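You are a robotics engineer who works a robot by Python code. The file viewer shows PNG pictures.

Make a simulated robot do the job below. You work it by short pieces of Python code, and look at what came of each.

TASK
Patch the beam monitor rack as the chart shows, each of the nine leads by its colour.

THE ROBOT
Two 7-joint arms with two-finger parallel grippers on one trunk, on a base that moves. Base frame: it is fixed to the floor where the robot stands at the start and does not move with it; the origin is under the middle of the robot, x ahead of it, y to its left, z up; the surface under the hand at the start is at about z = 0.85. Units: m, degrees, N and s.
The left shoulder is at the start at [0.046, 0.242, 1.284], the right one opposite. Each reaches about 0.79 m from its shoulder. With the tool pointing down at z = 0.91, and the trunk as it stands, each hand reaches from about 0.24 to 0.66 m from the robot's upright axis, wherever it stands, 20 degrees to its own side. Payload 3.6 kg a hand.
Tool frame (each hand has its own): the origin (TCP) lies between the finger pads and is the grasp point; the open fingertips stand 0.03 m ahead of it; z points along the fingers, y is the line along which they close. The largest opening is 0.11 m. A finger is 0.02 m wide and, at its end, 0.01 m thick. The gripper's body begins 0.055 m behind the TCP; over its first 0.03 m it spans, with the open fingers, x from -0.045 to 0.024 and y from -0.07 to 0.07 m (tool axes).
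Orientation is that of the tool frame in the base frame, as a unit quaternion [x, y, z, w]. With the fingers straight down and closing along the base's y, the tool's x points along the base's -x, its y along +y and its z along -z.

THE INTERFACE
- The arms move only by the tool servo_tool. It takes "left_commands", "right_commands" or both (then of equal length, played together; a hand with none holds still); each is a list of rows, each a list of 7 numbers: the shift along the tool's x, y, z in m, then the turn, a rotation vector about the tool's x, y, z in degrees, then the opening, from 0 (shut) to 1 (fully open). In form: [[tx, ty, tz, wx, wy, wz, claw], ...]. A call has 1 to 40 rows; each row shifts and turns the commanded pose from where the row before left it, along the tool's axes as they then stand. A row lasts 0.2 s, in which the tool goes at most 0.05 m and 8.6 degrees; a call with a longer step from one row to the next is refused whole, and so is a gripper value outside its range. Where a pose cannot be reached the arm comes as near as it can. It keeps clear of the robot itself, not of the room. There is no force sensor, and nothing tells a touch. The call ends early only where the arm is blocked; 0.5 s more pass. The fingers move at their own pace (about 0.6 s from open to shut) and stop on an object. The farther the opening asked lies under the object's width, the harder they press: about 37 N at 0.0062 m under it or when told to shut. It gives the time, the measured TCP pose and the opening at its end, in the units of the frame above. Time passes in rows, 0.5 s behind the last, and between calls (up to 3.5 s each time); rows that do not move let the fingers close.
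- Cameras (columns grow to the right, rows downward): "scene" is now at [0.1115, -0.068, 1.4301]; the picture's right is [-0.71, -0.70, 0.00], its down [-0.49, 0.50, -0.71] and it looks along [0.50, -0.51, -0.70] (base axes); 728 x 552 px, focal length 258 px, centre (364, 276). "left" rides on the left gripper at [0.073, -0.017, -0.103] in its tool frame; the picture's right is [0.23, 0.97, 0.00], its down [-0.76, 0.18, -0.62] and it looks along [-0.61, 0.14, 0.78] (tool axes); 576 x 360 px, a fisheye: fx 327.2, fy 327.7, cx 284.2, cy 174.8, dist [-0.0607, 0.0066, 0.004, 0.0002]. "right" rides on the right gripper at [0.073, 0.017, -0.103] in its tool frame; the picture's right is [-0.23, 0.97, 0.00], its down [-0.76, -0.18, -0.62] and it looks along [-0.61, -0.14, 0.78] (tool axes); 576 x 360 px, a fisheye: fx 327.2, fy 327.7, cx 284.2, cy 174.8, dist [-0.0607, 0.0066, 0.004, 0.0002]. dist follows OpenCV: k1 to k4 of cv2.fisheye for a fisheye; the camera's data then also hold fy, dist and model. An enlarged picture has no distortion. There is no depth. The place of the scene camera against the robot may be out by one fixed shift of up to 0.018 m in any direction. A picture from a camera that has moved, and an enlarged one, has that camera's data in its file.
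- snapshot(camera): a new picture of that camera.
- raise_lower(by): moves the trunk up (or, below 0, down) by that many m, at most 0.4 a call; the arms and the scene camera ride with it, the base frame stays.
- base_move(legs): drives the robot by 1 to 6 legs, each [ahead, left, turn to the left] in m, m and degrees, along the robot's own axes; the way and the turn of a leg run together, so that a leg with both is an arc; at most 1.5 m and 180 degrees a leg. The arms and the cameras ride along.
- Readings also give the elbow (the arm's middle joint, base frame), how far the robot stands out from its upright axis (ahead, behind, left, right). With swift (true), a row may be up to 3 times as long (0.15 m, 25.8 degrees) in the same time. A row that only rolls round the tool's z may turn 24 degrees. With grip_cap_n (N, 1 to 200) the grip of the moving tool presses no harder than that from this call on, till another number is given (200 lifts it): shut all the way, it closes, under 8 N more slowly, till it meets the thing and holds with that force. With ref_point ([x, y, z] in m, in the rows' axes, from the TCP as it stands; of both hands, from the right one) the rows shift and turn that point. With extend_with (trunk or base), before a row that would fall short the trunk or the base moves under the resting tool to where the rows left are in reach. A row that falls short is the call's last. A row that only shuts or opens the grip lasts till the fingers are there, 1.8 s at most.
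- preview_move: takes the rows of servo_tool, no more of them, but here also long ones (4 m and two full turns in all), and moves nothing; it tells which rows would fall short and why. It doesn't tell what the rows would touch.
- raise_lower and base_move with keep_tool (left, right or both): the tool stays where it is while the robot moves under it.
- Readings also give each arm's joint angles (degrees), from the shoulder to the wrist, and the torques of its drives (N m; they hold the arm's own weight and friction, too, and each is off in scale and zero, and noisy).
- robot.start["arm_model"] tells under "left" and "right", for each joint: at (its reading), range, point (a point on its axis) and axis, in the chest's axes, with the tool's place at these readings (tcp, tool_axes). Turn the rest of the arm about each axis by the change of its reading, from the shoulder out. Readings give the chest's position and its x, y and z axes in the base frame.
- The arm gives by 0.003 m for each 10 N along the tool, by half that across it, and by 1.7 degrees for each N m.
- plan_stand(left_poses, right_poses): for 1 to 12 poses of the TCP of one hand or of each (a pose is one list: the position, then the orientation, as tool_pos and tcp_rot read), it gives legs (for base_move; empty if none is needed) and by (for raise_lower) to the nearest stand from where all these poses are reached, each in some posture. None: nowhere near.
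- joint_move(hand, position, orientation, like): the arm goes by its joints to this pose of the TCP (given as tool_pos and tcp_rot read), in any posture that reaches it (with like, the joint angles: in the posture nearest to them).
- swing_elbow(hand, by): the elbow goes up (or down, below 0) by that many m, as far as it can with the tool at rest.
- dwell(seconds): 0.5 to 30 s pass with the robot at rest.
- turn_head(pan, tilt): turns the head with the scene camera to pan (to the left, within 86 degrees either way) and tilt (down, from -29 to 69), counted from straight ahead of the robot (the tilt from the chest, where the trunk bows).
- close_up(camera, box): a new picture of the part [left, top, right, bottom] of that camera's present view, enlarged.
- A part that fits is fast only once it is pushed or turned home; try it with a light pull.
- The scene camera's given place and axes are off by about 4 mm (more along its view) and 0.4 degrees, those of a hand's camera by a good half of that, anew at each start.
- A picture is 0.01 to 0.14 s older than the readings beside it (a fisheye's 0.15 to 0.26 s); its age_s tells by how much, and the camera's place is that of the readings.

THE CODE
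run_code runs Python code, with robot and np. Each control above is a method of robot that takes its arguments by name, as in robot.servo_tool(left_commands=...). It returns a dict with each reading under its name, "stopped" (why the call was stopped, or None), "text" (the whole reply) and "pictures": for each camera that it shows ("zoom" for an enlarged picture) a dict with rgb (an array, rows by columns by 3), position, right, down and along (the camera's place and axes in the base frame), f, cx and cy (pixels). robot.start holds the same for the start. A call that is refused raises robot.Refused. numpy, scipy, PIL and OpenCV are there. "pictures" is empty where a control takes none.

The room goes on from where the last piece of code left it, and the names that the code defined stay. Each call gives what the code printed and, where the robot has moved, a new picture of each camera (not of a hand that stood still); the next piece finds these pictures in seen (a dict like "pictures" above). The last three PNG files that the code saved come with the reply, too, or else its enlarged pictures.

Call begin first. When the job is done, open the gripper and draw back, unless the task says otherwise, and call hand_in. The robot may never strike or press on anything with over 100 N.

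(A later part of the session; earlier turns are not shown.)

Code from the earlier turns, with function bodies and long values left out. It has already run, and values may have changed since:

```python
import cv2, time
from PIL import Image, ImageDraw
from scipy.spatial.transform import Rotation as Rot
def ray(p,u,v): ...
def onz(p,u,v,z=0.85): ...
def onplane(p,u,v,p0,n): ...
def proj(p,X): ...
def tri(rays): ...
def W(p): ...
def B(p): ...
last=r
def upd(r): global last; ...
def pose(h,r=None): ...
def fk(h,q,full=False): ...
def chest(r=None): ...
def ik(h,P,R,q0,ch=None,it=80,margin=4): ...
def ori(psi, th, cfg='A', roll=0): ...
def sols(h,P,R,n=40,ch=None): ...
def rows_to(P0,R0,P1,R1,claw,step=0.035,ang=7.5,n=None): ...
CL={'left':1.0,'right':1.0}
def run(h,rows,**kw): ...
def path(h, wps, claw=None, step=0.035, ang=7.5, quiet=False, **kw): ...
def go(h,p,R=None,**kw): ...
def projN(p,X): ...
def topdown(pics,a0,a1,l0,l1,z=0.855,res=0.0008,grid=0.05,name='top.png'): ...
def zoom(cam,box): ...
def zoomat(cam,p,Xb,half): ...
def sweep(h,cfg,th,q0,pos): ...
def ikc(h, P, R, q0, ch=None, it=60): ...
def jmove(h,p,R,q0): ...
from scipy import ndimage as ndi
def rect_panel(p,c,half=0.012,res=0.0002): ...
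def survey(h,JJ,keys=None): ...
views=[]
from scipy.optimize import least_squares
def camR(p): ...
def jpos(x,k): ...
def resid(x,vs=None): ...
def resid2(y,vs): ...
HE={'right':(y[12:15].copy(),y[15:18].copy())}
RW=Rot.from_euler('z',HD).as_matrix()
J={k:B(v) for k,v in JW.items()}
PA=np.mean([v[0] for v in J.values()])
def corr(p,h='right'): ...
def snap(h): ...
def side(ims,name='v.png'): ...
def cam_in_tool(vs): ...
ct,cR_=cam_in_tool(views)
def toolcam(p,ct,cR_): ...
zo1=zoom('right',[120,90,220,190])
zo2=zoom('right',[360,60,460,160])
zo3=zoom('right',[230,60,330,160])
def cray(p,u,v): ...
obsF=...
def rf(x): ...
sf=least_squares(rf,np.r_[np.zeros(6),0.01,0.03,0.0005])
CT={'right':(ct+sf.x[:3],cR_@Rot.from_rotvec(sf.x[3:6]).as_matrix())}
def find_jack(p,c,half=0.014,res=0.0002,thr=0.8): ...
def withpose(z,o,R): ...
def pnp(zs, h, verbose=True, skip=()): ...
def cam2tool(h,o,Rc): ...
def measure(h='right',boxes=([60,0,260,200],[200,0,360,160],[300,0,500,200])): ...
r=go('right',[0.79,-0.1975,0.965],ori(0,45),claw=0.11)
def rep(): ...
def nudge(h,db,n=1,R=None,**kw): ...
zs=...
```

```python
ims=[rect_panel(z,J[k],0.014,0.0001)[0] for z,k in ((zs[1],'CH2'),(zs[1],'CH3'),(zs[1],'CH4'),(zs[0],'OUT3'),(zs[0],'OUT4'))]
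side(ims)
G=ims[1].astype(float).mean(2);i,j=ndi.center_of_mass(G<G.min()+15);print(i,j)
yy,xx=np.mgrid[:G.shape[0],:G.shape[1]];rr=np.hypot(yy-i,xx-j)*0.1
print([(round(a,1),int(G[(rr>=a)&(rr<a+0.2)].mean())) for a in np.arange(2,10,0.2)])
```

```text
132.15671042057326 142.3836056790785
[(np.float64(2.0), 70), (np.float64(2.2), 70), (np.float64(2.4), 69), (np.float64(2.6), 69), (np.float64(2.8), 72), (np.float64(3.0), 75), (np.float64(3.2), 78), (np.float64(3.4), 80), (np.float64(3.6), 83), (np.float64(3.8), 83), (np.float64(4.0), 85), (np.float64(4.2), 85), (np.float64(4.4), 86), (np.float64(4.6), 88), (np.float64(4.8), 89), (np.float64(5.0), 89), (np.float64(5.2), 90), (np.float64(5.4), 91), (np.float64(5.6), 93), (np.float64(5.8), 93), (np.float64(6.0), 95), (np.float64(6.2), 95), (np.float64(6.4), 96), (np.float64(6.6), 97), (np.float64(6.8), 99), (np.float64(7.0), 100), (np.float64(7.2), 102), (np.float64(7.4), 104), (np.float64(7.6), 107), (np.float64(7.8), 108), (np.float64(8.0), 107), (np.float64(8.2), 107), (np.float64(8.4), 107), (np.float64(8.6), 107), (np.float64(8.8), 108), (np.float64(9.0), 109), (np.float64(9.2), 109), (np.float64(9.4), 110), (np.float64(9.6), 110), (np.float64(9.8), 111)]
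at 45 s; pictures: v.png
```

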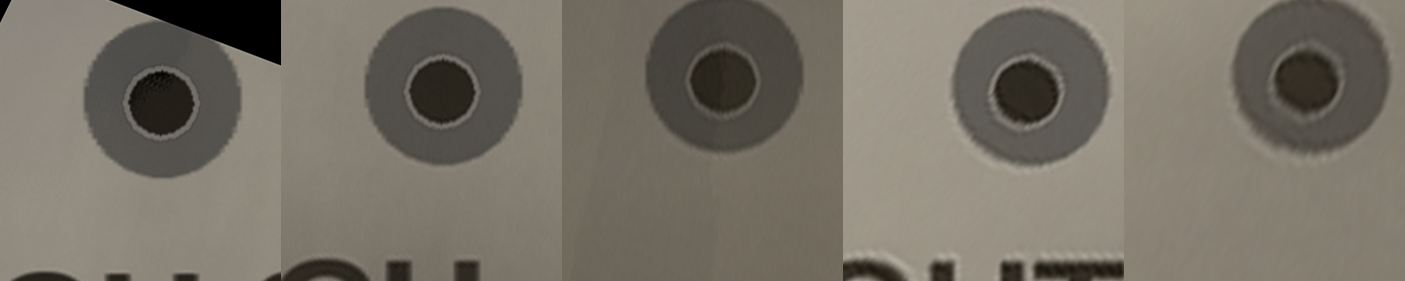

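```python
def find_jack(p,c,half=0.020,res=0.00025,thr=0.8):
    H,Wd=p['rgb'].shape[:2];u,v=projN(p,W(c))
    if not(-20<u<Wd+20 and -20<v<H+20): return None
    g=np.arange(-half,half+1e-9,res)
    LL,ZZ=np.meshgrid(c[1]-g,c[2]-g)
    X=np.stack([np.full_like(LL,c[0]),LL,ZZ],-1)@RW.T
    uv=projN(p,X).astype(np.float32)
    im=cv2.remap(np.ascontiguousarray(p['rgb']),uv[...,0],uv[...,1],cv2.INTER_CUBIC)
    G=im.astype(np.float32).mean(2)
    n=int(0.0092/res)
    r=np.hypot(*np.meshgrid(np.arange(-n,n+1),np.arange(-n,n+1)))*res
    T=np.where(r<0.00325,0.25,np.where(r<0.0037,0.85,np.where(r<0.0079,0.68,1.0))).astype(np.float32)
    M=cv2.matchTemplate(G,T,cv2.TM_CCOEFF_NORMED,mask=(r<=0.0092).astype(np.float32));M=np.nan_to_num(M,nan=0,posinf=0,neginf=0)
    i,j=np.unravel_index(M.argmax(),M.shape);sc=float(M.max())
    if sc<thr: return None
    i+=n;j+=n
    ang=np.linspace(0,2*np.pi,48,endpoint=False)
    Gs=ndi.gaussian_filter(G,0.6)
    rr=np.arange(0.002,0.0043,0.00004)/res
    V=ndi.map_coordinates(Gs,[i+np.outer(np.sin(ang),rr),j+np.outer(np.cos(ang),rr)],order=3,mode='nearest')
    re=rr[np.gradient(V,axis=1).argmax(1)]*res
    s=least_squares(lambda x:(re-x[2]-x[0]*np.sin(ang)-x[1]*np.cos(ang))*1e3,[0,0,0.0032],loss='cauchy',f_scale=0.12,x_scale=1e-3)
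    q=np.mean(np.abs(s.fun)<0.3)
    if q<0.8: return None
    return np.array([c[0],c[1]-(g[0]+j*res+s.x[1]),c[2]-(g[0]+i*res+s.x[0])]),sc,q,s.x[2]
zs=rep()
for d in ([0,0,0],[0,0,0],[0,0.001,0],[0,0,0.001],[0,-0.001,-0.001],[0.003,0,0],[0,0.0005,0],[0,0,-0.0005],[-0.02,0,0],[0.02,0,0]):
    nudge('right',d);print(d);zs=rep()
Image.fromarray(np.zeros((8,8,3),np.uint8)).save('x.png')
```

```text
right pnp ['IN3', 'IN4', 'OUT2', 'OUT3', 'OUT4', 'CH3', 'CH4', 'RESET'] rms mm 0.006 shift [-2.8  1.4 -0.5] [ 0.12 -0.04  0.01]
   vis [ 0.7913 -0.1983  0.9645] [ 0.15  0.   -0.13] read [ 0.7922 -0.1985  0.9643] cam [ 0.7939 -0.1998  0.965 ]
[0, 0, 0]
right pnp ['IN3', 'IN4', 'OUT2', 'OUT3', 'OUT4', 'CH3', 'CH4', 'RESET'] rms mm 0.007 shift [-3.8  0.9  0.3] [ 0.15 -0.03 -0.  ]
   vis [ 0.7904 -0.199   0.9652] [ 0.14 -0.01 -0.13] read [ 0.7922 -0.1985  0.9641] cam [ 0.7939 -0.1999  0.9648]
[0, 0, 0]
right pnp ['IN3', 'IN4', 'OUT2', 'OUT3', 'OUT4', 'CH3', 'CH4', 'RESET'] rms mm 0.007 shift [-3.7  1.   0.2] [ 0.13 -0.03  0.  ]
   vis [ 0.7906 -0.199   0.965 ] [ 0.14  0.02 -0.14] read [ 0.7922 -0.1985  0.9642] cam [ 0.7939 -0.2     0.9648]
[0, 0.001, 0]
right pnp ['IN3', 'IN4', 'OUT2', 'OUT3', 'OUT4', 'CH3', 'CH4', 'RESET'] rms mm 0.006 shift [-0.8 -1.4  2. ] [ 0.03 -0.05  0.02]
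   vis [ 0.7906 -0.199   0.9651] [ 0.14  0.   -0.14] read [ 0.7905 -0.197   0.964 ] cam [ 0.7912 -0.1977  0.9631]
[0, 0, 0.001]
right pnp ['IN3', 'IN4', 'OUT2', 'OUT3', 'OUT4', 'CH3', 'CH4', 'RESET'] rms mm 0.006 shift [-2.3  0.7  0.1] [ 0.   -0.15 -0.03]
   vis [ 0.7904 -0.1977  0.9647] [ 0.13  0.02 -0.15] read [ 0.7924 -0.1969  0.965 ] cam [ 0.7927 -0.1986  0.9645]
[0, -0.001, -0.001]
right pnp ['IN3', 'IN4', 'OUT2', 'OUT3', 'OUT4', 'CH3', 'CH4', 'RESET'] rms mm 0.008 shift [-1.8  1.1  0.8] [-0.05 -0.    0.08]
   vis [ 0.7898 -0.1981  0.9654] [ 0.13  0.02 -0.14] read [ 0.7921 -0.1997  0.9646] cam [ 0.7917 -0.1992  0.9646]
[0.003, 0, 0]
right pnp ['IN3', 'IN4', 'OUT2', 'OUT3', 'OUT4', 'CH3', 'CH4', 'GATE', 'RESET'] rms mm 0.007 shift [-4.5  1.4  1.7] [-0.04 -0.1   0.04]
   vis [ 0.7914 -0.199   0.9649] [ 0.16  0.   -0.16] read [ 0.7946 -0.1992  0.9651] cam [ 0.796  -0.2005  0.9632]
[0, 0.0005, 0]
right pnp ['IN3', 'IN4', 'OUT2', 'OUT3', 'OUT4', 'CH2', 'CH3', 'CH4', 'GATE', 'RESET'] rms mm 0.005 shift [-3.1 -0.9 -0.4] [-0.04  0.04  0.  ]
   vis [ 0.7929 -0.1991  0.9648] [ 0.13  0.01 -0.16] read [ 0.7951 -0.1979  0.9636] cam [ 0.7961 -0.1981  0.9652]
[0, 0, -0.0005]
right pnp ['IN3', 'IN4', 'OUT2', 'OUT3', 'OUT4', 'CH2', 'CH3', 'CH4', 'GATE', 'RESET'] rms mm 0.008 shift [-2.3  0.2 -0.1] [-0.05  0.05  0.01]
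   vis [ 0.7936 -0.1981  0.9651] [ 0.12  0.02 -0.16] read [ 0.795  -0.1979  0.9637] cam [ 0.796  -0.1982  0.9653]
[-0.02, 0, 0]
right pnp ['IN3', 'IN4', 'OUT2', 'OUT3', 'OUT4', 'CH2', 'CH3', 'CH4', 'RESET'] rms mm 0.007 shift [-1.7  0.3  0.8] [-0.06 -0.13  0.13]
   vis [ 0.7723 -0.1974  0.9648] [ 0.2  -0.09 -0.12] read [ 0.7725 -0.1972  0.9648] cam [ 0.7742 -0.198   0.9639]
[0.02, 0, 0]
right pnp ['IN3', 'IN4', 'OUT2', 'OUT3', 'OUT4', 'CH3', 'CH4', 'RESET'] rms mm 0.008 shift [-1.8  0.8  0.2] [0.05 0.01 0.08]
   vis [ 0.7916 -0.1981  0.9637] [ 0.13  0.04 -0.12] read [ 0.7933 -0.1982  0.9652] cam [ 0.7933 -0.1989  0.9635]
at 49 s; pictures: scene, x.png
```

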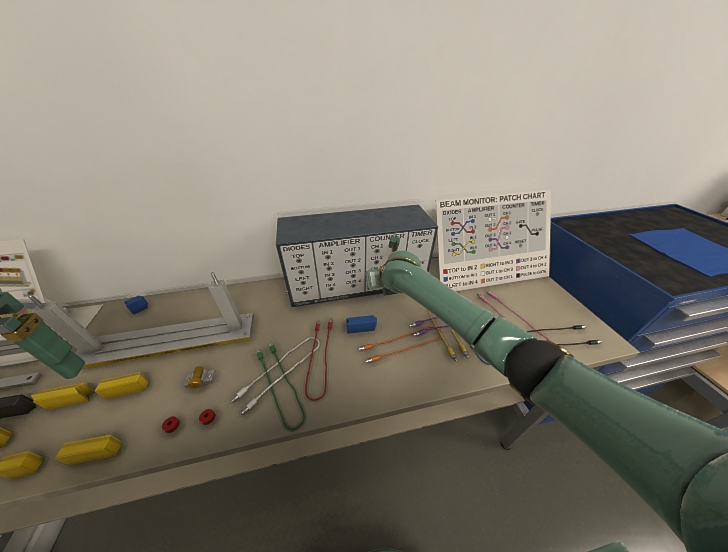

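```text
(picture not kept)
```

```python
def vis(h='right'):
    zs=[corr(zoom(h,b),h) for b in ([60,0,260,200],[200,0,360,160],[300,0,500,200])]
    o,Rc,ks=pnp(zs,h,verbose=False);P,R=cam2tool(h,o,Rc);return B(P),R
def dwell(s=1.0): return upd(robot.dwell(seconds=s))
dwell(1.5);P0,_=vis();cum=np.zeros(3);print(P0,last['time'])
for d in ([0,0.001,0],[0,0,0.001],[0,-0.001,-0.001],[0.003,0,0],[0,0.0005,0],[0,0,-0.0005],[-0.02,0,0],[0.02,0,0],[0,0,0]):
    r=nudge('right',d);cum+=d;t0=r['time'];a=vis()[0];dwell(0.5);b=vis()[0];r=dwell(1.5);c=vis()[0]
    print(d,t0,r['time'],[((x-P0-cum)*1e3).round(1).tolist() for x in (a,b,c)],((B(pose('right')[0])-P0-cum)*1e3).round(1))
Image.fromarray(np.zeros((8,8,3),np.uint8)).save('x.png')
```

```text
[ 0.7925 -0.1981  0.9637] 50.8
[0, 0.001, 0] 51.0 53.0 [[-0.0, -1.0, 0.0], [-0.0, -1.1, 0.0], [-0.0, -1.1, 0.0]] [ 0.9 -1.1  1.2]
[0, 0, 0.001] 53.5 55.5 [[-0.2, -0.5, -0.7], [0.6, -0.0, 0.5], [0.6, -0.0, 0.5]] [ 1.8 -0.8 -0.8]
[0, -0.001, -0.001] 56.0 58.0 [[0.2, 0.7, 1.2], [0.4, -0.0, 0.8], [0.4, -0.1, 0.7]] [0.9 0.6 1.2]
[0.003, 0, 0] 58.5 60.5 [[-1.5, -0.5, 1.0], [-0.2, -0.5, 1.2], [0.2, -0.4, 0.6]] [ 1.1 -0.2  0.2]
[0, 0.0005, 0] 61.0 63.0 [[0.2, -0.9, 0.5], [0.8, 0.1, 0.1], [0.9, 0.1, 0.0]] [ 2.8  1.2 -1.5]
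[0, 0, -0.0005] 63.3 65.3 [[0.9, 0.1, 0.5], [0.9, 0.1, 0.5], [0.9, 0.1, 0.5]] [ 2.8  1.2 -1. ]
[-0.02, 0, 0] 66.0 68.0 [[2.9, 0.2, 0.6], [1.0, -0.2, 0.7], [1.3, -0.2, 0.6]] [ 2.1  0.5 -0.3]
[0.02, 0, 0] 68.6 70.6 [[0.5, -0.1, 1.1], [1.0, -0.2, 1.5], [0.8, -0.3, 1.5]] [2.2 0.6 1.7]
[0, 0, 0] 70.8 72.8 [[0.8, -0.3, 1.5], [0.8, -0.3, 1.5], [0.8, -0.3, 1.5]] [2.2 0.6 1.7]
at 73 s; pictures: scene, right, x.png
```

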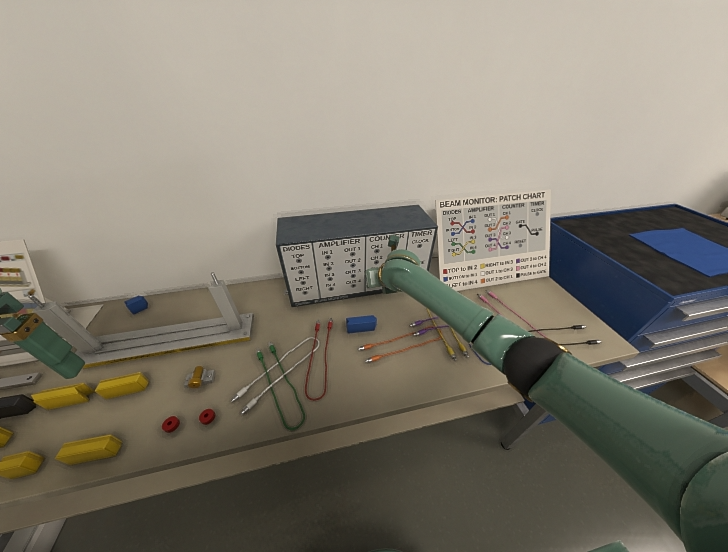

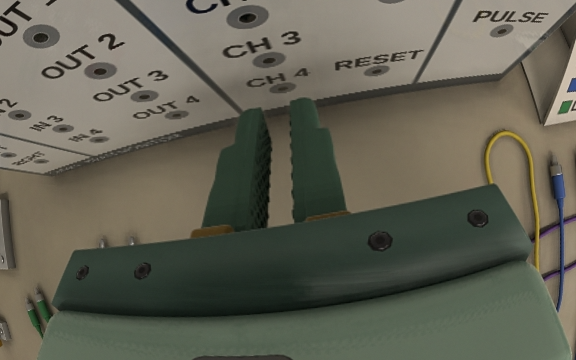

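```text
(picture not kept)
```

```python
def panelview(p,l0,l1,z0,z1,res=0.0002,a=None,grid=0.005):
    Z=np.arange(z1,z0,-res);L=np.arange(l1,l0,-res);LL,ZZ=np.meshgrid(L,Z)
    X=np.stack([np.full_like(LL,PA if a is None else a),LL,ZZ],-1)@RW.T
    uv=projN(p,X).astype(np.float32)
    im=Image.fromarray(cv2.remap(np.ascontiguousarray(p['rgb']),uv[...,0],uv[...,1],cv2.INTER_CUBIC));d=ImageDraw.Draw(im,'RGBA')
    for z in np.arange(np.ceil(z0/grid)*grid,z1,grid):
        y=(z1-z)/res;d.line([0,y,len(L),y],fill=(0,255,255,60));d.text((2,y),'%.3f'%z,fill=(255,255,0,255))
    return im
def obs_ori(cam,target,down=22):
    # tool pose that puts the camera (on top) at cam with target 'down' degrees under the tool axis
    v=np.array(target)-np.array(cam);psi=np.degrees(np.arctan2(v[1],v[0]));el=np.degrees(np.arctan2(-v[2],np.hypot(v[0],v[1])))
    R=ori(psi,90-el+down);return B(W(cam)-R@np.array([0.073,-0.017,-0.103])),R
Pl,Rl=obs_ori([0.66,0.08,1.06],J['CH4'])
print(Pl)
for q in sols('left',W(Pl),Rl,16): 
    cp,cR=chest();print(ikc('left',W(Pl),Rl,q)[0].round(0),B(cp+cR@fk('left',q,True)[2][3]))
r=go('right',[0.74,-0.25,0.96],ori(0,75));dwell(0.7)
zs=[corr(zoom('right',b)) for b in ([60,0,260,200],[200,0,400,200],[300,0,500,200])]
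o,Rc,ks=pnp(zs,'right');side([panelview(withpose(zs[1],o,Rc),-0.33,-0.18,0.835,0.875)])
```

```text
[ 0.702  -0.0115  0.9819]
[  63.   24.  -96.   71. -109.  -26.    9.] [0.3924 0.3323 1.0798]
[  72.   22. -113.   71.   73.   37.  167.] [0.4426 0.3311 1.153 ]
[  67.   24. -103.   71.  -99.  -31.    6.] [0.4709 0.296  1.2053]
[ 29.   6. -28.  71. -91.  37. -92.] [0.3065 0.1414 1.0172]
[  63.   24.  -96.   71. -109.  -26.    9.] [0.3923 0.3323 1.0798]
[  72.   22. -113.   71.   73.   37.  167.] [0.4489 0.3266 1.1636]
[ 29.   6. -27.  71. 108. -37. 107.] [0.3265 0.2522 1.0103]
right at [ 0.7388 -0.2512  0.9584] err mm [-1.2 -1.2 -1.6] deg 0.40 w 0.0116 q [27.1, 28.3, -36.7, 86.8, -15.0, -38.0, -105.8]
right pnp ['RIGHT', 'IN3', 'IN4', 'OUT1', 'OUT2', 'OUT3', 'OUT4', 'CH2', 'CH3', 'CH4', 'RESET', 'PULSE'] rms mm 0.014 shift [-2.1  0.2 -0.6] [ 0.01 -0.08  0.08]
at 75 s; pictures: scene, right, v.png
```

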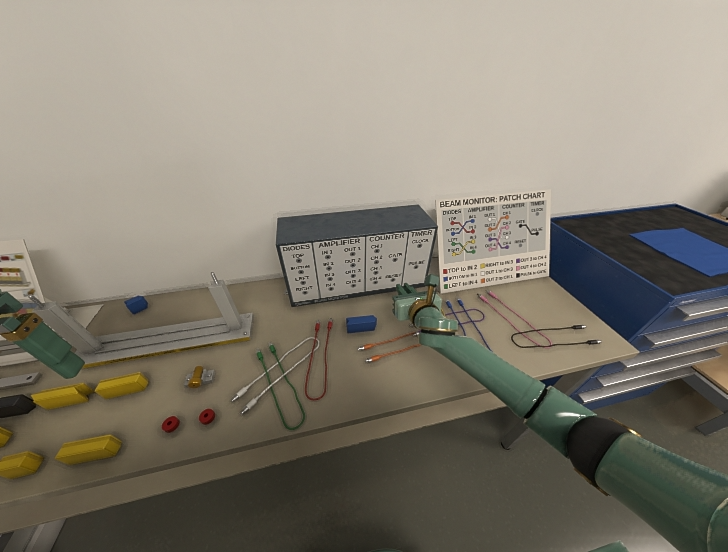

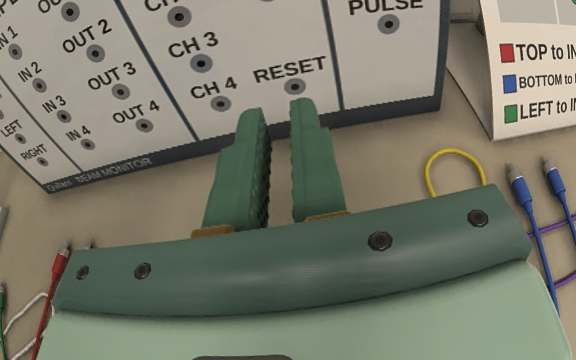

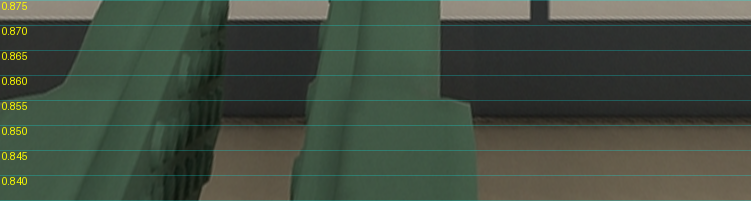

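```python
TZ=0.8505
r=go('right',[0.58,-0.52,1.16],ori(0,45),claw=0.22)
Pl,Rl=obs_ori([0.55,0.42,1.24],[0.85,0.05,1.05])
r=jmove('left',Pl,Rl,[63,24,-96,71,-109,-26,9])
upd(robot.turn_head(pan=-10,tilt=48));dwell(0.7)
s=snap('scene');z=zoomat('scene',s,[0.85,-0.15,0.95],85)
o,Rc,ks=pnp([z],'scene')
Rs=camR(z);HE['scene']=(Rs.T@(o-z['position']),Rot.from_matrix(Rs.T@Rc).as_rotvec())
def overview(a0=0.47,a1=0.87,l0=-0.80,l1=0.30,res=0.0008,name='top.png'):
    s=snap('scene');n=max(1,int(np.ceil((l1-l0)/0.4)))
    zs=[corr(zoomat('scene',s,[(a0+a1)/2-0.02,l0+(i+0.5)*(l1-l0)/n,0.85],105),'scene') for i in range(n)]
    return topdown([corr(s,'scene')]+zs,a0,a1,l0,l1,z=0.856,res=res,name=name)
overview()
```

```text
right at [ 0.5828 -0.518   1.1626] err mm [2.8 2.  2.6] deg 0.43 w 0.0245 q [31.9, 101.2, -33.7, 110.0, 93.4, -44.1, -147.1]
like [  78.   86.  -95.  106. -145.  -41.   64.] 0.0000
left [0.602  0.3294 1.1676] [90.6, 87.0, -106.9, 106.9, -144.9, -40.4, 64.1]
scene pnp ['TOP', 'BOTTOM', 'LEFT', 'RIGHT', 'IN1', 'IN2', 'IN3', 'IN4', 'OUT1', 'OUT2', 'OUT3', 'OUT4', 'CH1', 'CH2', 'CH3', 'CH4', 'GATE', 'RESET', 'CLOCK', 'PULSE'] rms mm 0.017 shift [-7.2  0.5  6.4] [ 0.21  0.19 -0.28]
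at 84 s; pictures: scene, right, left, top.png
```

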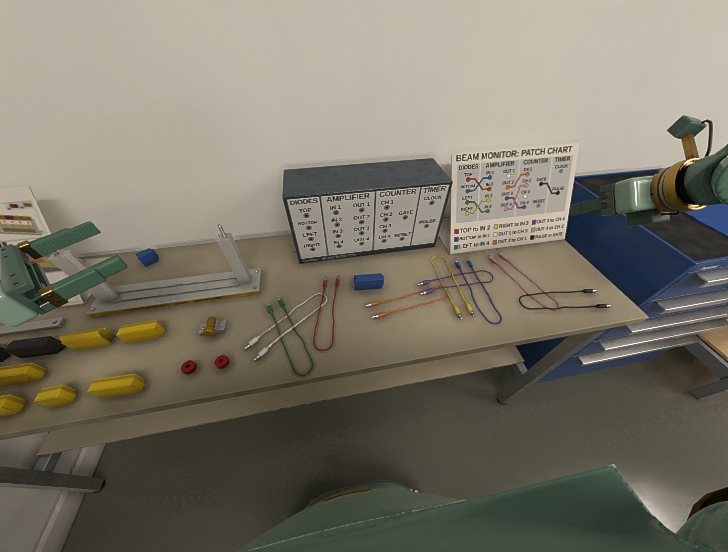

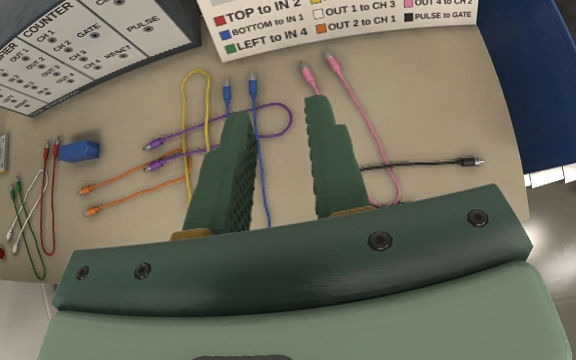

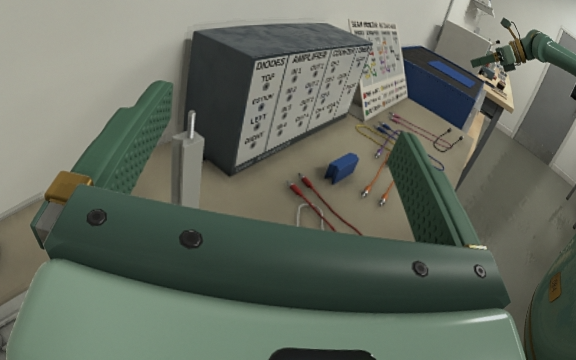

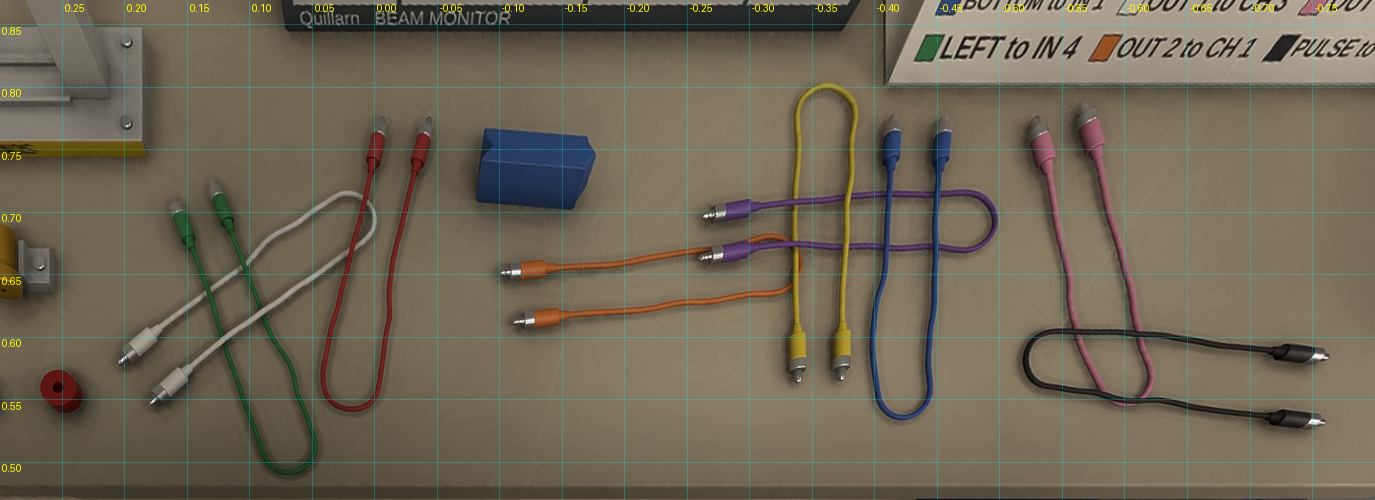

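```python
r=go('right',[0.46,-0.42,1.10],ori(60,0));dwell(0.5)
pb=corr(snap('right'))
side([topdown(pb,0.0,0.8,-0.5,0.4,z=zz,res=0.002,grid=0.1,name=None) for zz in (0.25,0.85)])
```

```text
right at [ 0.4581 -0.4222  1.0998] err mm [-1.9 -2.2 -0.2] deg 0.50 w 0.0245 q [40.2, 87.0, -32.4, 122.1, 128.4, -115.6, -168.8]
at 86 s; pictures: scene, right, v.png
```

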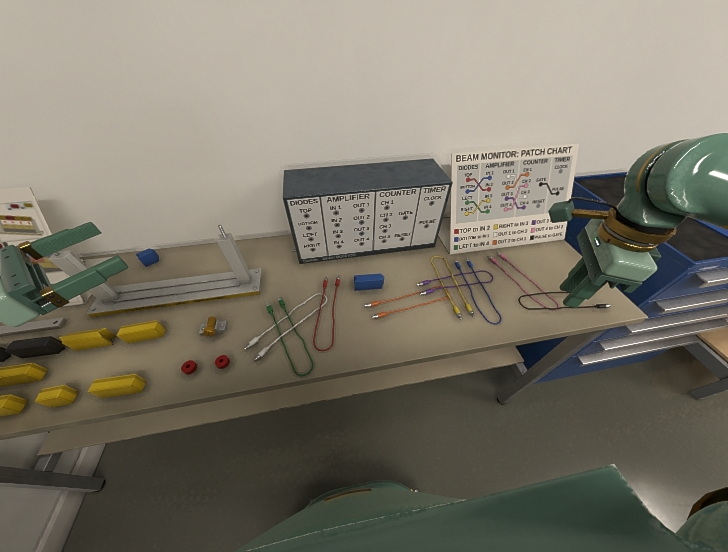

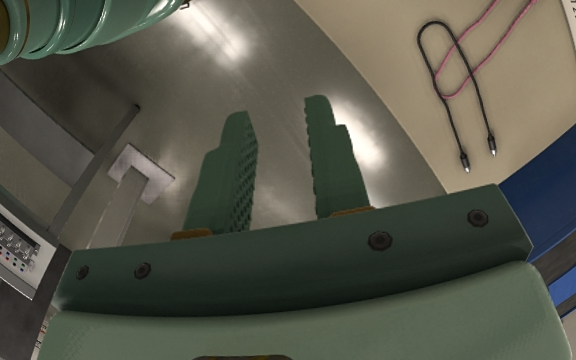

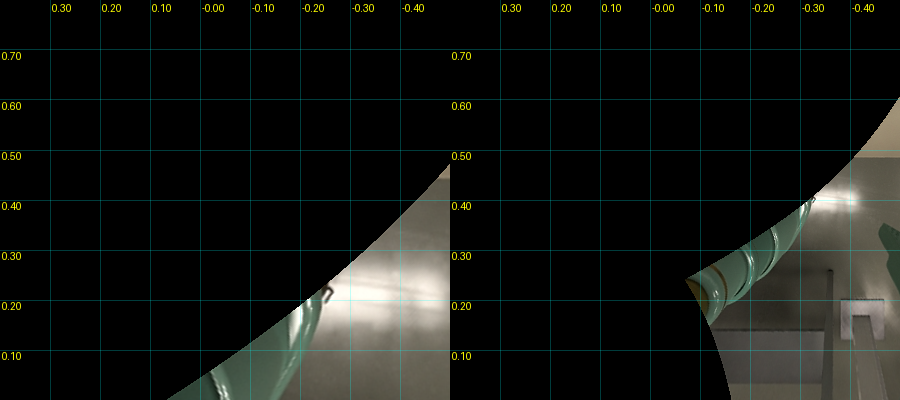

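```python
r=path('right',[([0.46,-0.40,1.10],ori(0,0)),([0.46,-0.38,1.10],ori(-90,10))]);dwell(0.5)
pb=corr(snap('right'))
side([topdown(pb,0.0,0.8,-0.5,0.4,z=zz,res=0.002,grid=0.1,name=None) for zz in (0.15,)])
```

```text
right at [ 0.4596 -0.379   1.0989] err mm [-0.4  1.  -1.1] deg 0.29 w 0.0245 q [61.2, 76.8, -52.2, 129.5, 131.1, -134.8, 8.0]
at 92 s; pictures: scene, right, v.png
```

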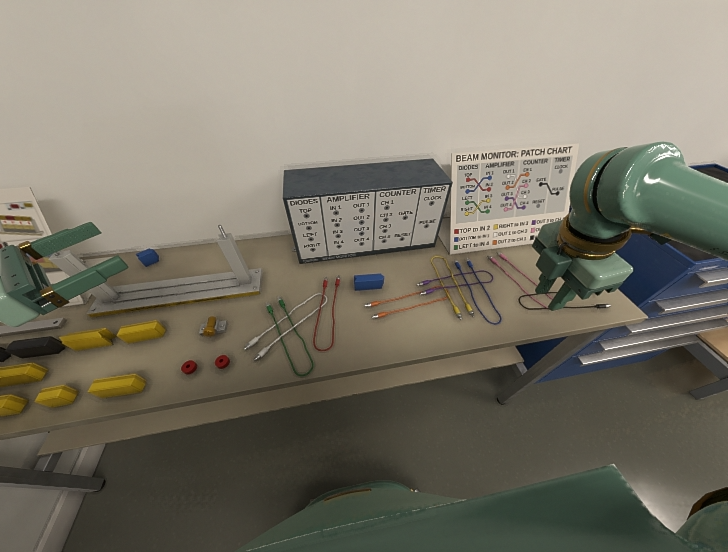

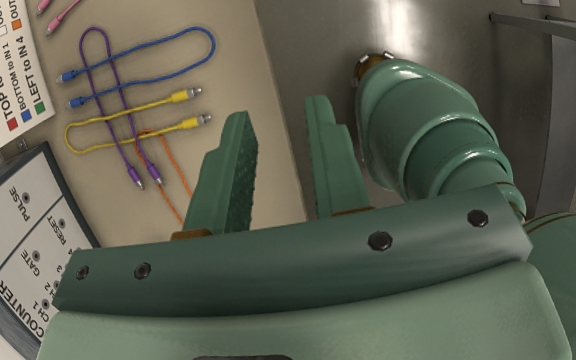

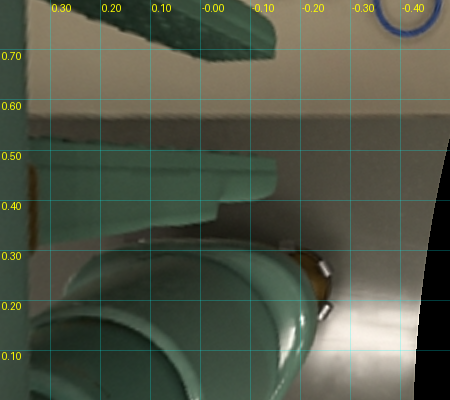

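```python
r=go('right',[0.55,-0.38,1.12],ori(0,40))
r=upd(robot.base_move(legs=[[0.06,0,0]]))
r=upd(robot.raise_lower(by=-0.06));print(r['text'])
print(B(chest()[0]))
def tcp_for(c,psi,th,dz=0.0,roll=0):
    # TCP so that the fingertip's low corner stands on the bench under plug point c
    R=ori(psi,th); 
    if th<=5: tip=np.array([0,0,0.03])
    else: tip=np.array([-0.0098,0,0.03])
    return B(W([c[0],c[1],TZ+dz])-R@tip),R
for psi,th in ((100,45),(100,35),(100,0),(-180,0)):
    P,R=tcp_for([0.70,-0.29],psi,th)
    q=np.array(last['right_joint angles']);
    for t in np.linspace(0,1,10): q,e=ikc('right',W(P),ori(psi*t,th),q)
    print(psi,th,P,q.round(0),e)
```

```text
right at [ 0.5521 -0.3812  1.1206] err mm [ 2.1 -1.2  0.6] deg 0.25 w 0.0245 q [36.7, 88.1, -34.4, 132.7, 77.5, -72.5, -108.7]
time: 97.8
left_tool_pos: [0.7381, 0.0503, 1.1082]
left_tcp_rot: [0.567, -0.423, 0.568, 0.422]
left_width: 0.1099
left_joint angles: [74.6, 89.7, -88.7, 109.8, -145.8, -40.0, 63.7]
left_joint torques: [7.71, 3.73, 4.53, 0.1, 0.35, -0.41, -0.09]
left_elbow: [0.4691, 0.4004, 1.2069]
right_tool_pos: [0.4219, -0.5838, 1.0626]
right_tcp_rot: [0.921, -0.184, 0.337, 0.065]
right_width: 0.0245
right_joint angles: [31.2, 93.3, -28.6, 135.7, 76.0, -67.8, -106.9]
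right_joint torques: [6.2, 9.6, 6.52, -0.59, -0.51, 0.25, 0.0]
right_elbow: [0.0309, -0.6145, 1.2326]
trunk travel left (down, up): [-0.335, 0.428]
robot x, y, heading: [0.1665, -0.0732, -22.9]
stands out: [0.544, 0.323, 0.613, 0.622]
chest position: [0.2086, -0.0895, 1.2213]
chest axes: [[0.9143, -0.3875, -0.118], [0.3902, 0.9207, 0.0], [0.1086, -0.0461, 0.993]]
head pan, tilt: [-10.0, 48.0]
[ 0.227  -0.0037  1.2213]
100 45 [ 0.7025 -0.3041  0.8786] [  68.   46.  -78.   55.  -83.   93. -132.] 6.592784564388109e-16
100 35 [ 0.7016 -0.299   0.8807] [  49.   11.   15.   57.  122. -161. -169.] 0.23381604494538885
100 0 [ 0.7    -0.29    0.8805] [  45.   29.  -31.   85.   92. -134. -169.] 0.19652739276484643
-180 0 [ 0.7    -0.29    0.8805] [  70.   45.  -76.   85.  102. -100.   69.] 1.8882087485052323e-16
at 98 s; pictures: scene, right, left
```

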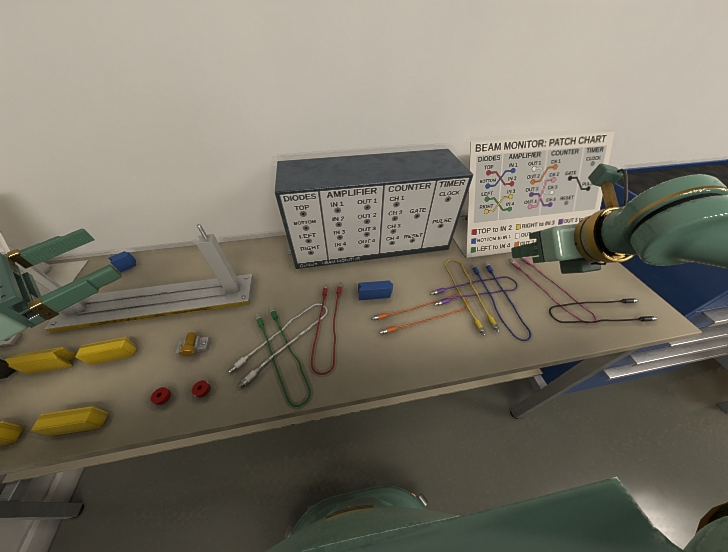

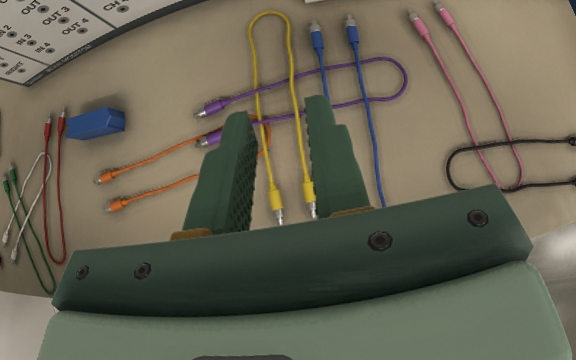

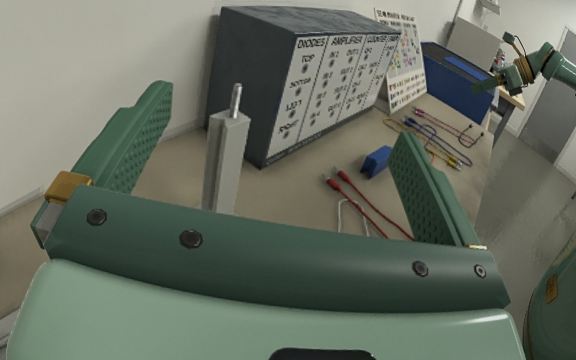

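```python
def mkrows(h,wps,claw=None,step=0.035,ang=7.5):
    P,R=pose(h);rows=[]
    for p,Rn in wps:
        Pn=W(p); Rn=R if Rn is None else Rn
        rows+=rows_to(P,R,Pn,Rn,CL[h] if claw is None else claw,step,ang);P,R=Pn,Rn
    return rows
def preview(h,wps):
    rows=mkrows(h,wps,step=0.05,ang=20)
    t=robot.preview_move(**{h+'_commands':rows})['text'];print(len(rows),t)
def hover(c,psi,th,back=0.045):
    P,R=tcp_for(c,psi,th);return B(W(P)-R[:,2]*back),R
Ph,Rh=hover([0.70,-0.29],100,45)
preview('right',[([0.68,-0.33,1.0],ori(0,45)),([0.69,-0.33,0.98],ori(50,45)),(Ph,Rh),tcp_for([0.70,-0.29],100,45)])
preview('right',[([0.68,-0.33,1.0],ori(0,60)),([0.69,-0.33,0.98],ori(50,70)),(Ph,Rh),tcp_for([0.70,-0.29],100,45)])
```

```text
10 right hand would fall short: row 9, 10 (row 9: joint 1, 2 at its end (1 is at the shoulder); short by 0.018 m and 12.0 degrees; another posture of the arm reaches the last pose; with extend_with the robot looks for a place from which the rows are in reach)
10 every row is in reach
at 98 s; pictures: scene
```

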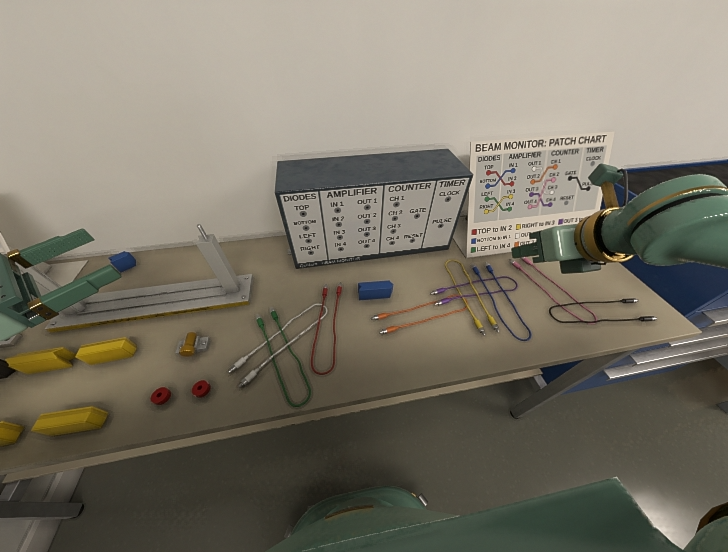

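```python
def like(im,c):
    f=im.astype(np.float32)+1;I=f.mean(2);hsv=cv2.cvtColor(im,cv2.COLOR_RGB2HSV).astype(np.float32);H=hsv[...,0]*2;S=hsv[...,1]/255
    def hue(h,w): return np.clip(1.5-np.abs((H-h+180)%360-180)/w,0,1)
    ramp=lambda x,a,b:np.clip((x-a)/(b-a),0,1)
    if c=='purple': return hue(280,30)*ramp(S,0.2,0.35)
    if c=='blue': return hue(222,25)*ramp(S,0.25,0.4)
    if c=='green': return hue(125,30)*ramp(S,0.38,0.5)
    if c=='yellow': return hue(48,12)*ramp(S,0.5,0.65)
    if c=='orange': return hue(23,10)*ramp(S,0.52,0.67)
    if c=='red': return hue(0,12)*ramp(S,0.5,0.62)
    if c=='pink': return hue(348,18)*ramp(S,0.2,0.3)*ramp(S,0.7,0.6)
    if c=='black': return ramp(I,55,40)*ramp(S,0.5,0.35)
    if c=='white': return ramp(S,0.22,0.15)*ramp(I,70,100)
def rect_table(p,c,psi,half=0.04,res=0.00025,z=None):
    g=np.arange(-half,half+1e-9,res);V,U=np.meshgrid(-g,-g)  # U along heading (up), V to the left
    cs,sn=np.cos(np.radians(psi)),np.sin(np.radians(psi))
    X=np.stack([c[0]+U*cs-V*sn,c[1]+U*sn+V*cs,np.full_like(U,TZ+0.006 if z is None else z)],-1)@RW.T
    uv=projN(p,X).astype(np.float32)
    return cv2.remap(np.ascontiguousarray(p['rgb']),uv[...,0],uv[...,1],cv2.INTER_CUBIC),g
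def find_plug(p,c,psi,colr,dpsi=24,rng_=0.012,z=None):
    res=0.00025;im,g=rect_table(p,c,psi,z=z);L=like(im,colr);m=len(g)//2;best=(-1e9,)
    n=int(0.024/res);V,U=np.meshgrid(-np.arange(-n,n+1)*res,-np.arange(-n,n+1)*res)
    for dp in np.arange(-dpsi,dpsi+0.1,1.0):
        cs,sn=np.cos(np.radians(dp)),np.sin(np.radians(dp));u=U*cs+V*sn;v=np.abs(-U*sn+V*cs)
        top=0.0185 if colr=='white' else 0.0105
        ins=((u>-0.0105)&(u<top)&(v<0.0061))|((u<=-0.0105)&(u>-0.0185)&(v<0.0036+(u+0.0105)*0.13))|((u<=-0.0185)&(u>-0.022)&(v<0.002))
        T=np.where(ins,1.,np.where((u>-0.022)&(u<top+0.004)&(v<0.0095),-1.,0.)).astype(np.float32)
        k=int(rng_/res);M=cv2.matchTemplate(L[m-n-k:m+n+k+1,m-n-k:m+n+k+1]-0.5,T,cv2.TM_CCORR)/(0.5*np.abs(T).sum())
        i,j=np.unravel_index(M.argmax(),M.shape)
        if M.max()>best[0]: best=(float(M.max()),dp,-(i-k)*res,-(j-k)*res)
    sc,dp,u,v=best;cs,sn=np.cos(np.radians(psi)),np.sin(np.radians(psi))
    cc=np.array([c[0]+u*cs-v*sn,c[1]+u*sn+v*cs]);I=Image.fromarray(im);d=ImageDraw.Draw(I)
    cs,sn=np.cos(np.radians(dp)),np.sin(np.radians(dp))
    pts=[(m-(v+a*sn+b*cs)/res,m-(u+a*cs-b*sn)/res) for a,b in ((-0.0105,-0.006),(-0.0105,0.006),(0.0105,0.006),(0.0275,0),(0.0105,-0.006),(-0.0105,-0.006))]
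    d.line(pts,fill=(0,255,255))
    return cc,psi+dp,sc,I
def toolpic(h,z,P=None,R=None):
    # picture placed by the tool reading and the finger-based mount
    if P is None: P,R=pose(h)
    t,Rc=CT[h];return withpose(z,P+R@t,R@Rc)
def look_plug(c,psi,colr,**kw):
    dwell(0.6);p=toolpic('right',snap('right'));z=toolpic('right',zoomat('right',p,[c[0],c[1],TZ+0.006],75))
    cc,ps,sc,I=find_plug(z,c,psi,colr,**kw);print(colr,'centre',cc,'heading',ps,'score %.2f'%sc);return cc,ps,sc,I
Ph,Rh=hover([0.70,-0.29],100,45)
r=path('right',[([0.68,-0.33,1.02],ori(0,60)),([0.69,-0.33,1.0],ori(50,70)),(Ph+[0,0,0.04],Rh),(Ph,Rh)])
cc,ps,sc,I=look_plug([0.70,-0.29],100,'purple');side([I])
```

```text
right at [ 0.7076 -0.334   0.909 ] err mm [-0.5  1.4 -1.5] deg 0.26 w 0.0245 q [84.9, 46.6, -108.0, 52.0, -60.1, 91.0, -140.2]
purple centre [ 0.7011 -0.2862] heading 98.0 score 0.91
at 105 s; pictures: scene, right, left, v.png
```

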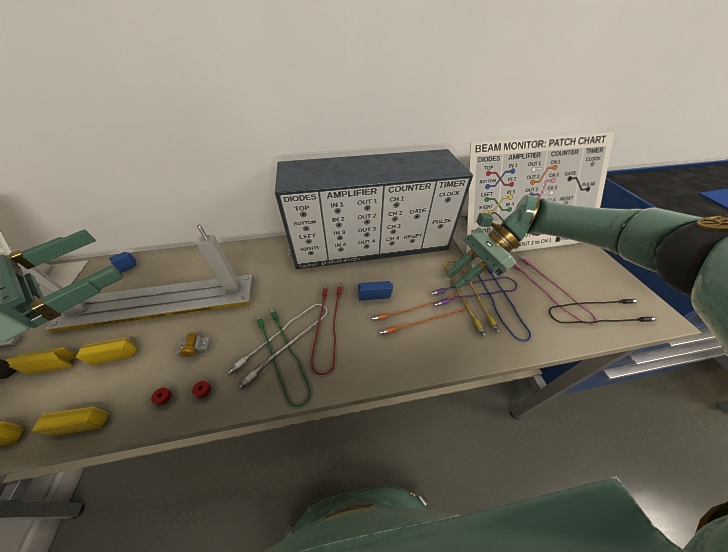

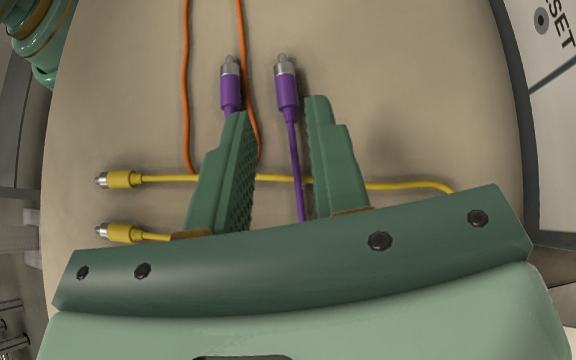

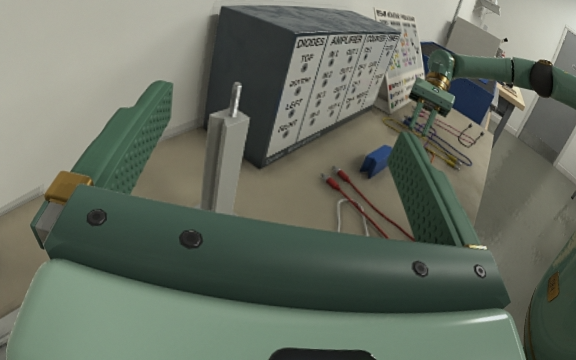

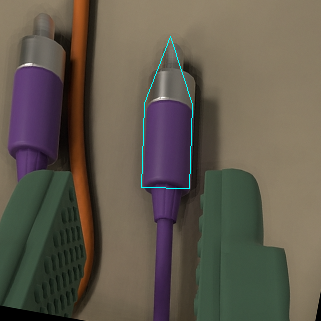

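```python
def hd(psi): return np.array([np.cos(np.radians(psi)),np.sin(np.radians(psi))])
def descend(cc,ps,th=45,claw=0.19,dz=0.0,back=0.002,lat=0.0):
    c=cc-hd(ps)*back+hd(ps+90)*lat
    P,R=tcp_for(c,ps,th,dz)
    path('right',[(P+[0,0,0.016],R)],claw=claw,step=0.02,quiet=True)
    r=path('right',[(P,R)],step=0.006);return P,R
Pg,Rg=descend(cc,ps,lat=-0.0005)
cc2,ps2,sc,I=look_plug(cc,ps,'purple')
zl=zoomat('left',snap('left'),[cc[0],cc[1],0.87],30)
side([I,zoom('right',[230,60,350,180]),zl]);print(last['right_joint torques'])
```

```text
right at [ 0.7032 -0.3027  0.8796] err mm [-0.7 -0.4  1. ] deg 0.12 w 0.0206 q [81.1, 46.2, -105.8, 57.2, -58.1, 81.2, -132.8]
purple centre [ 0.7019 -0.2864] heading 97.0 score 0.80
[16.21, 2.98, 5.65, -0.74, 0.51, 0.46, -0.01]
at 107 s; pictures: scene, right, v.png
```

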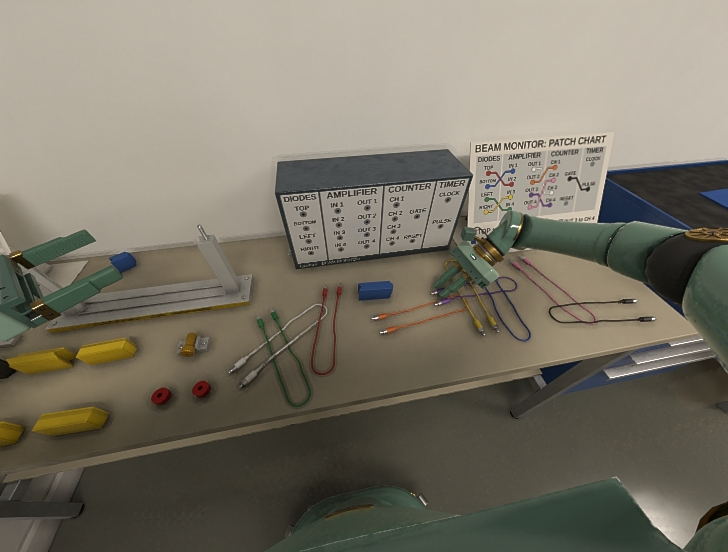

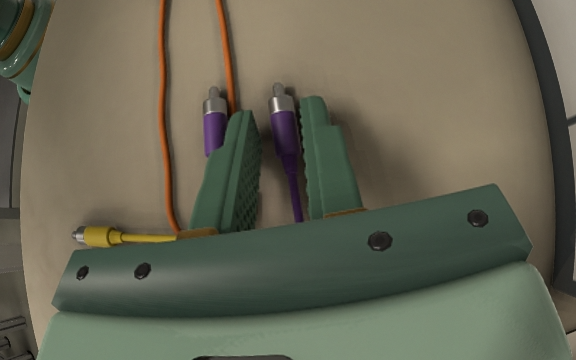

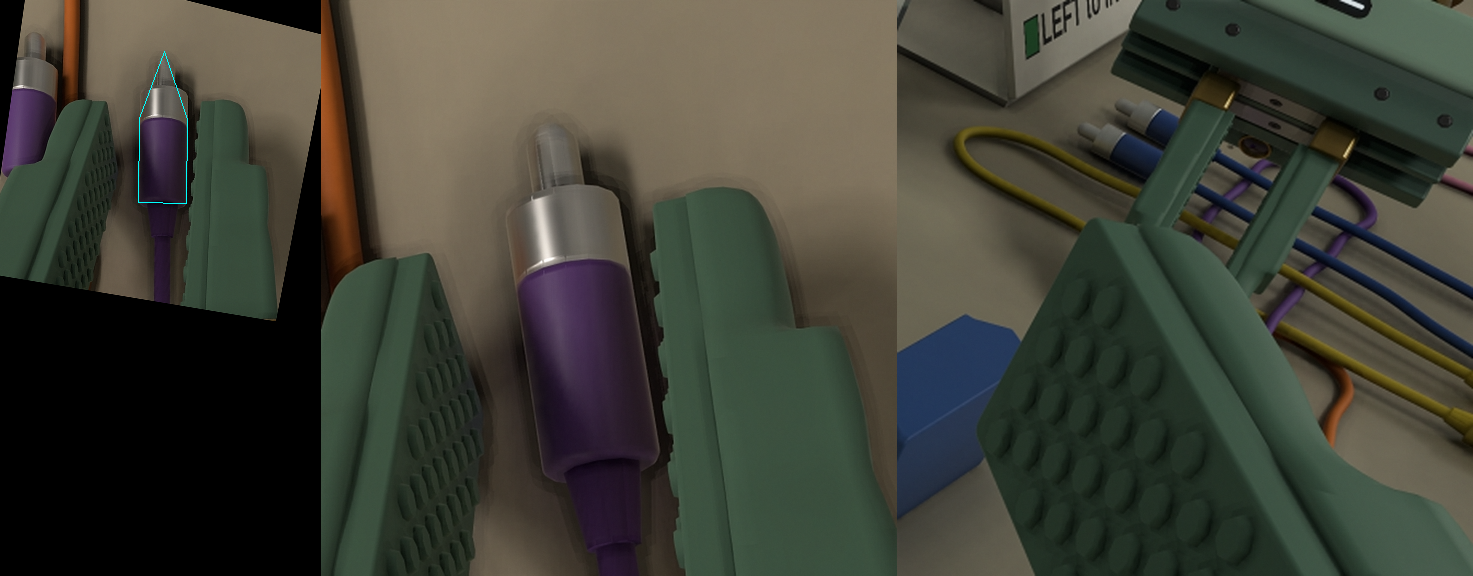

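```python
def grip(claw,h='right',n=1,**kw):
    CL[h]=claw;r=run(h,[[0,0,0,0,0,0,claw]]*n,**kw);r=dwell(0.6);print('width',r[h+'_width']);return r
HB=[230,60,350,180]
nudge('right',[0,0,-0.001]);dwell(0.5)
grip(0.0);z1=zoom('right',HB)
nudge('right',[0,0.01,0.04],n=4);dwell(0.8);z2=zoom('right',HB)
zl=zoomat('left',snap('left'),[cc[0],cc[1]+0.01,0.9],30)
side([z1,z2,zl]);print(last['right_width'])
```

```text
width 0.0102
0.0102
at 113 s; pictures: scene, right, v.png
```

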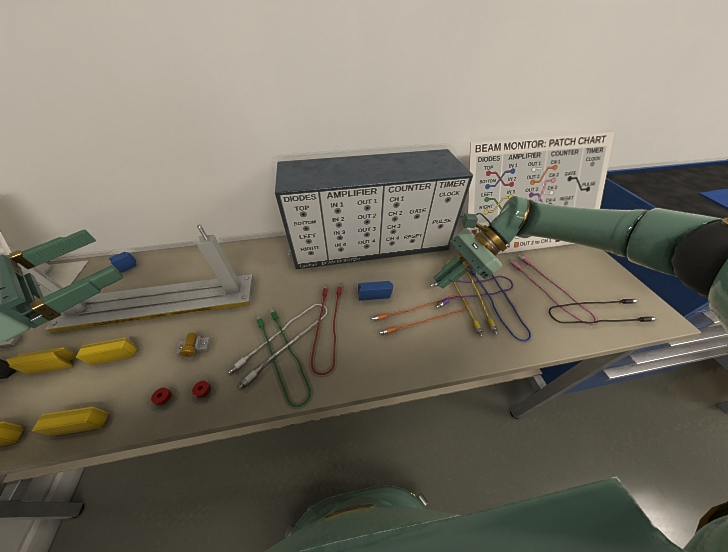

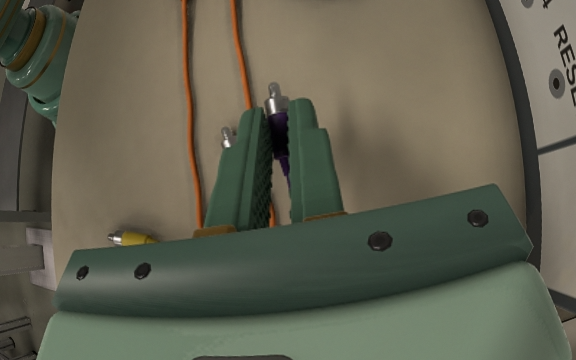

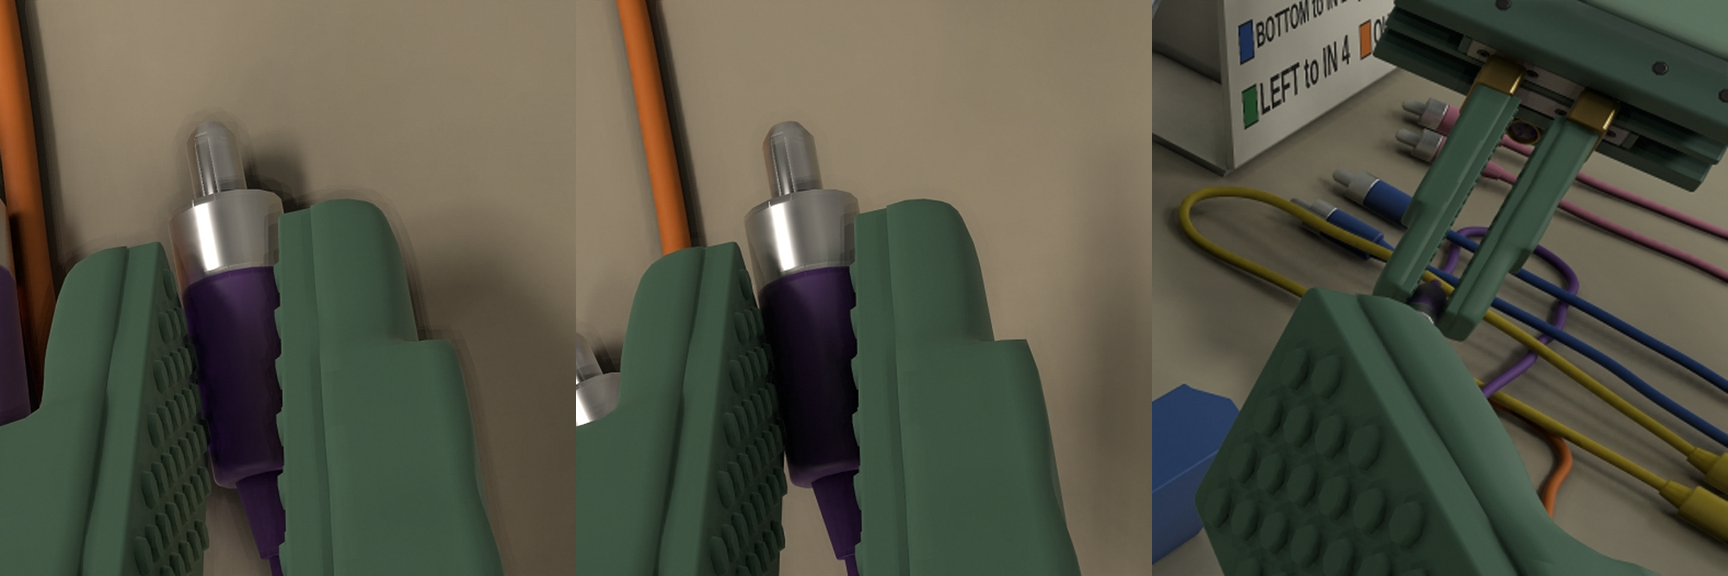

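```python
TIP0=np.array([0.0153,0,0.0466]);AX0=np.array([np.sqrt(.5),0,np.sqrt(.5)])
def pre(k,gap,tip=TIP0,R=None):
    R=ori(0,45) if R is None else R
    return B(W(J[k]-[gap,0,0])-R@tip),R
wps=[([0.72,-0.28,0.95],ori(55,65)),([0.75,-0.23,0.95],ori(0,58)),pre('CH4',0.02)]
preview('right',wps)
r=path('right',wps,step=0.02,ang=5)
def observe(k,da=-0.19,dl=0.27,dz=0.15,via=True):
    cam=J[k]+[da,dl,dz];Pl,Rl=obs_ori(cam,J[k])
    return path('left',[(Pl,Rl)])
observe('CH4');dwell(0.7)
pl=snap('left');zl=zoomat('left',pl,J['CH4']-[0.02,0,0],35)
side([zoom('right',HB),zl])
```

```text
8 every row is in reach
right at [ 0.7863 -0.2004  0.9264] err mm [ 0.1 -2.9  0.3] deg 0.57 w 0.0101 q [94.7, 36.1, -117.1, 97.1, 47.8, -60.3, -70.9]
left at [ 0.7061 -0.0184  0.9757] err mm [ 2.6  0.5 -0.9] deg 0.06 w 0.1099 q [37.8, 27.6, -56.5, 99.3, -137.8, 8.2, -5.6]
at 123 s; pictures: scene, right, left, v.png
```

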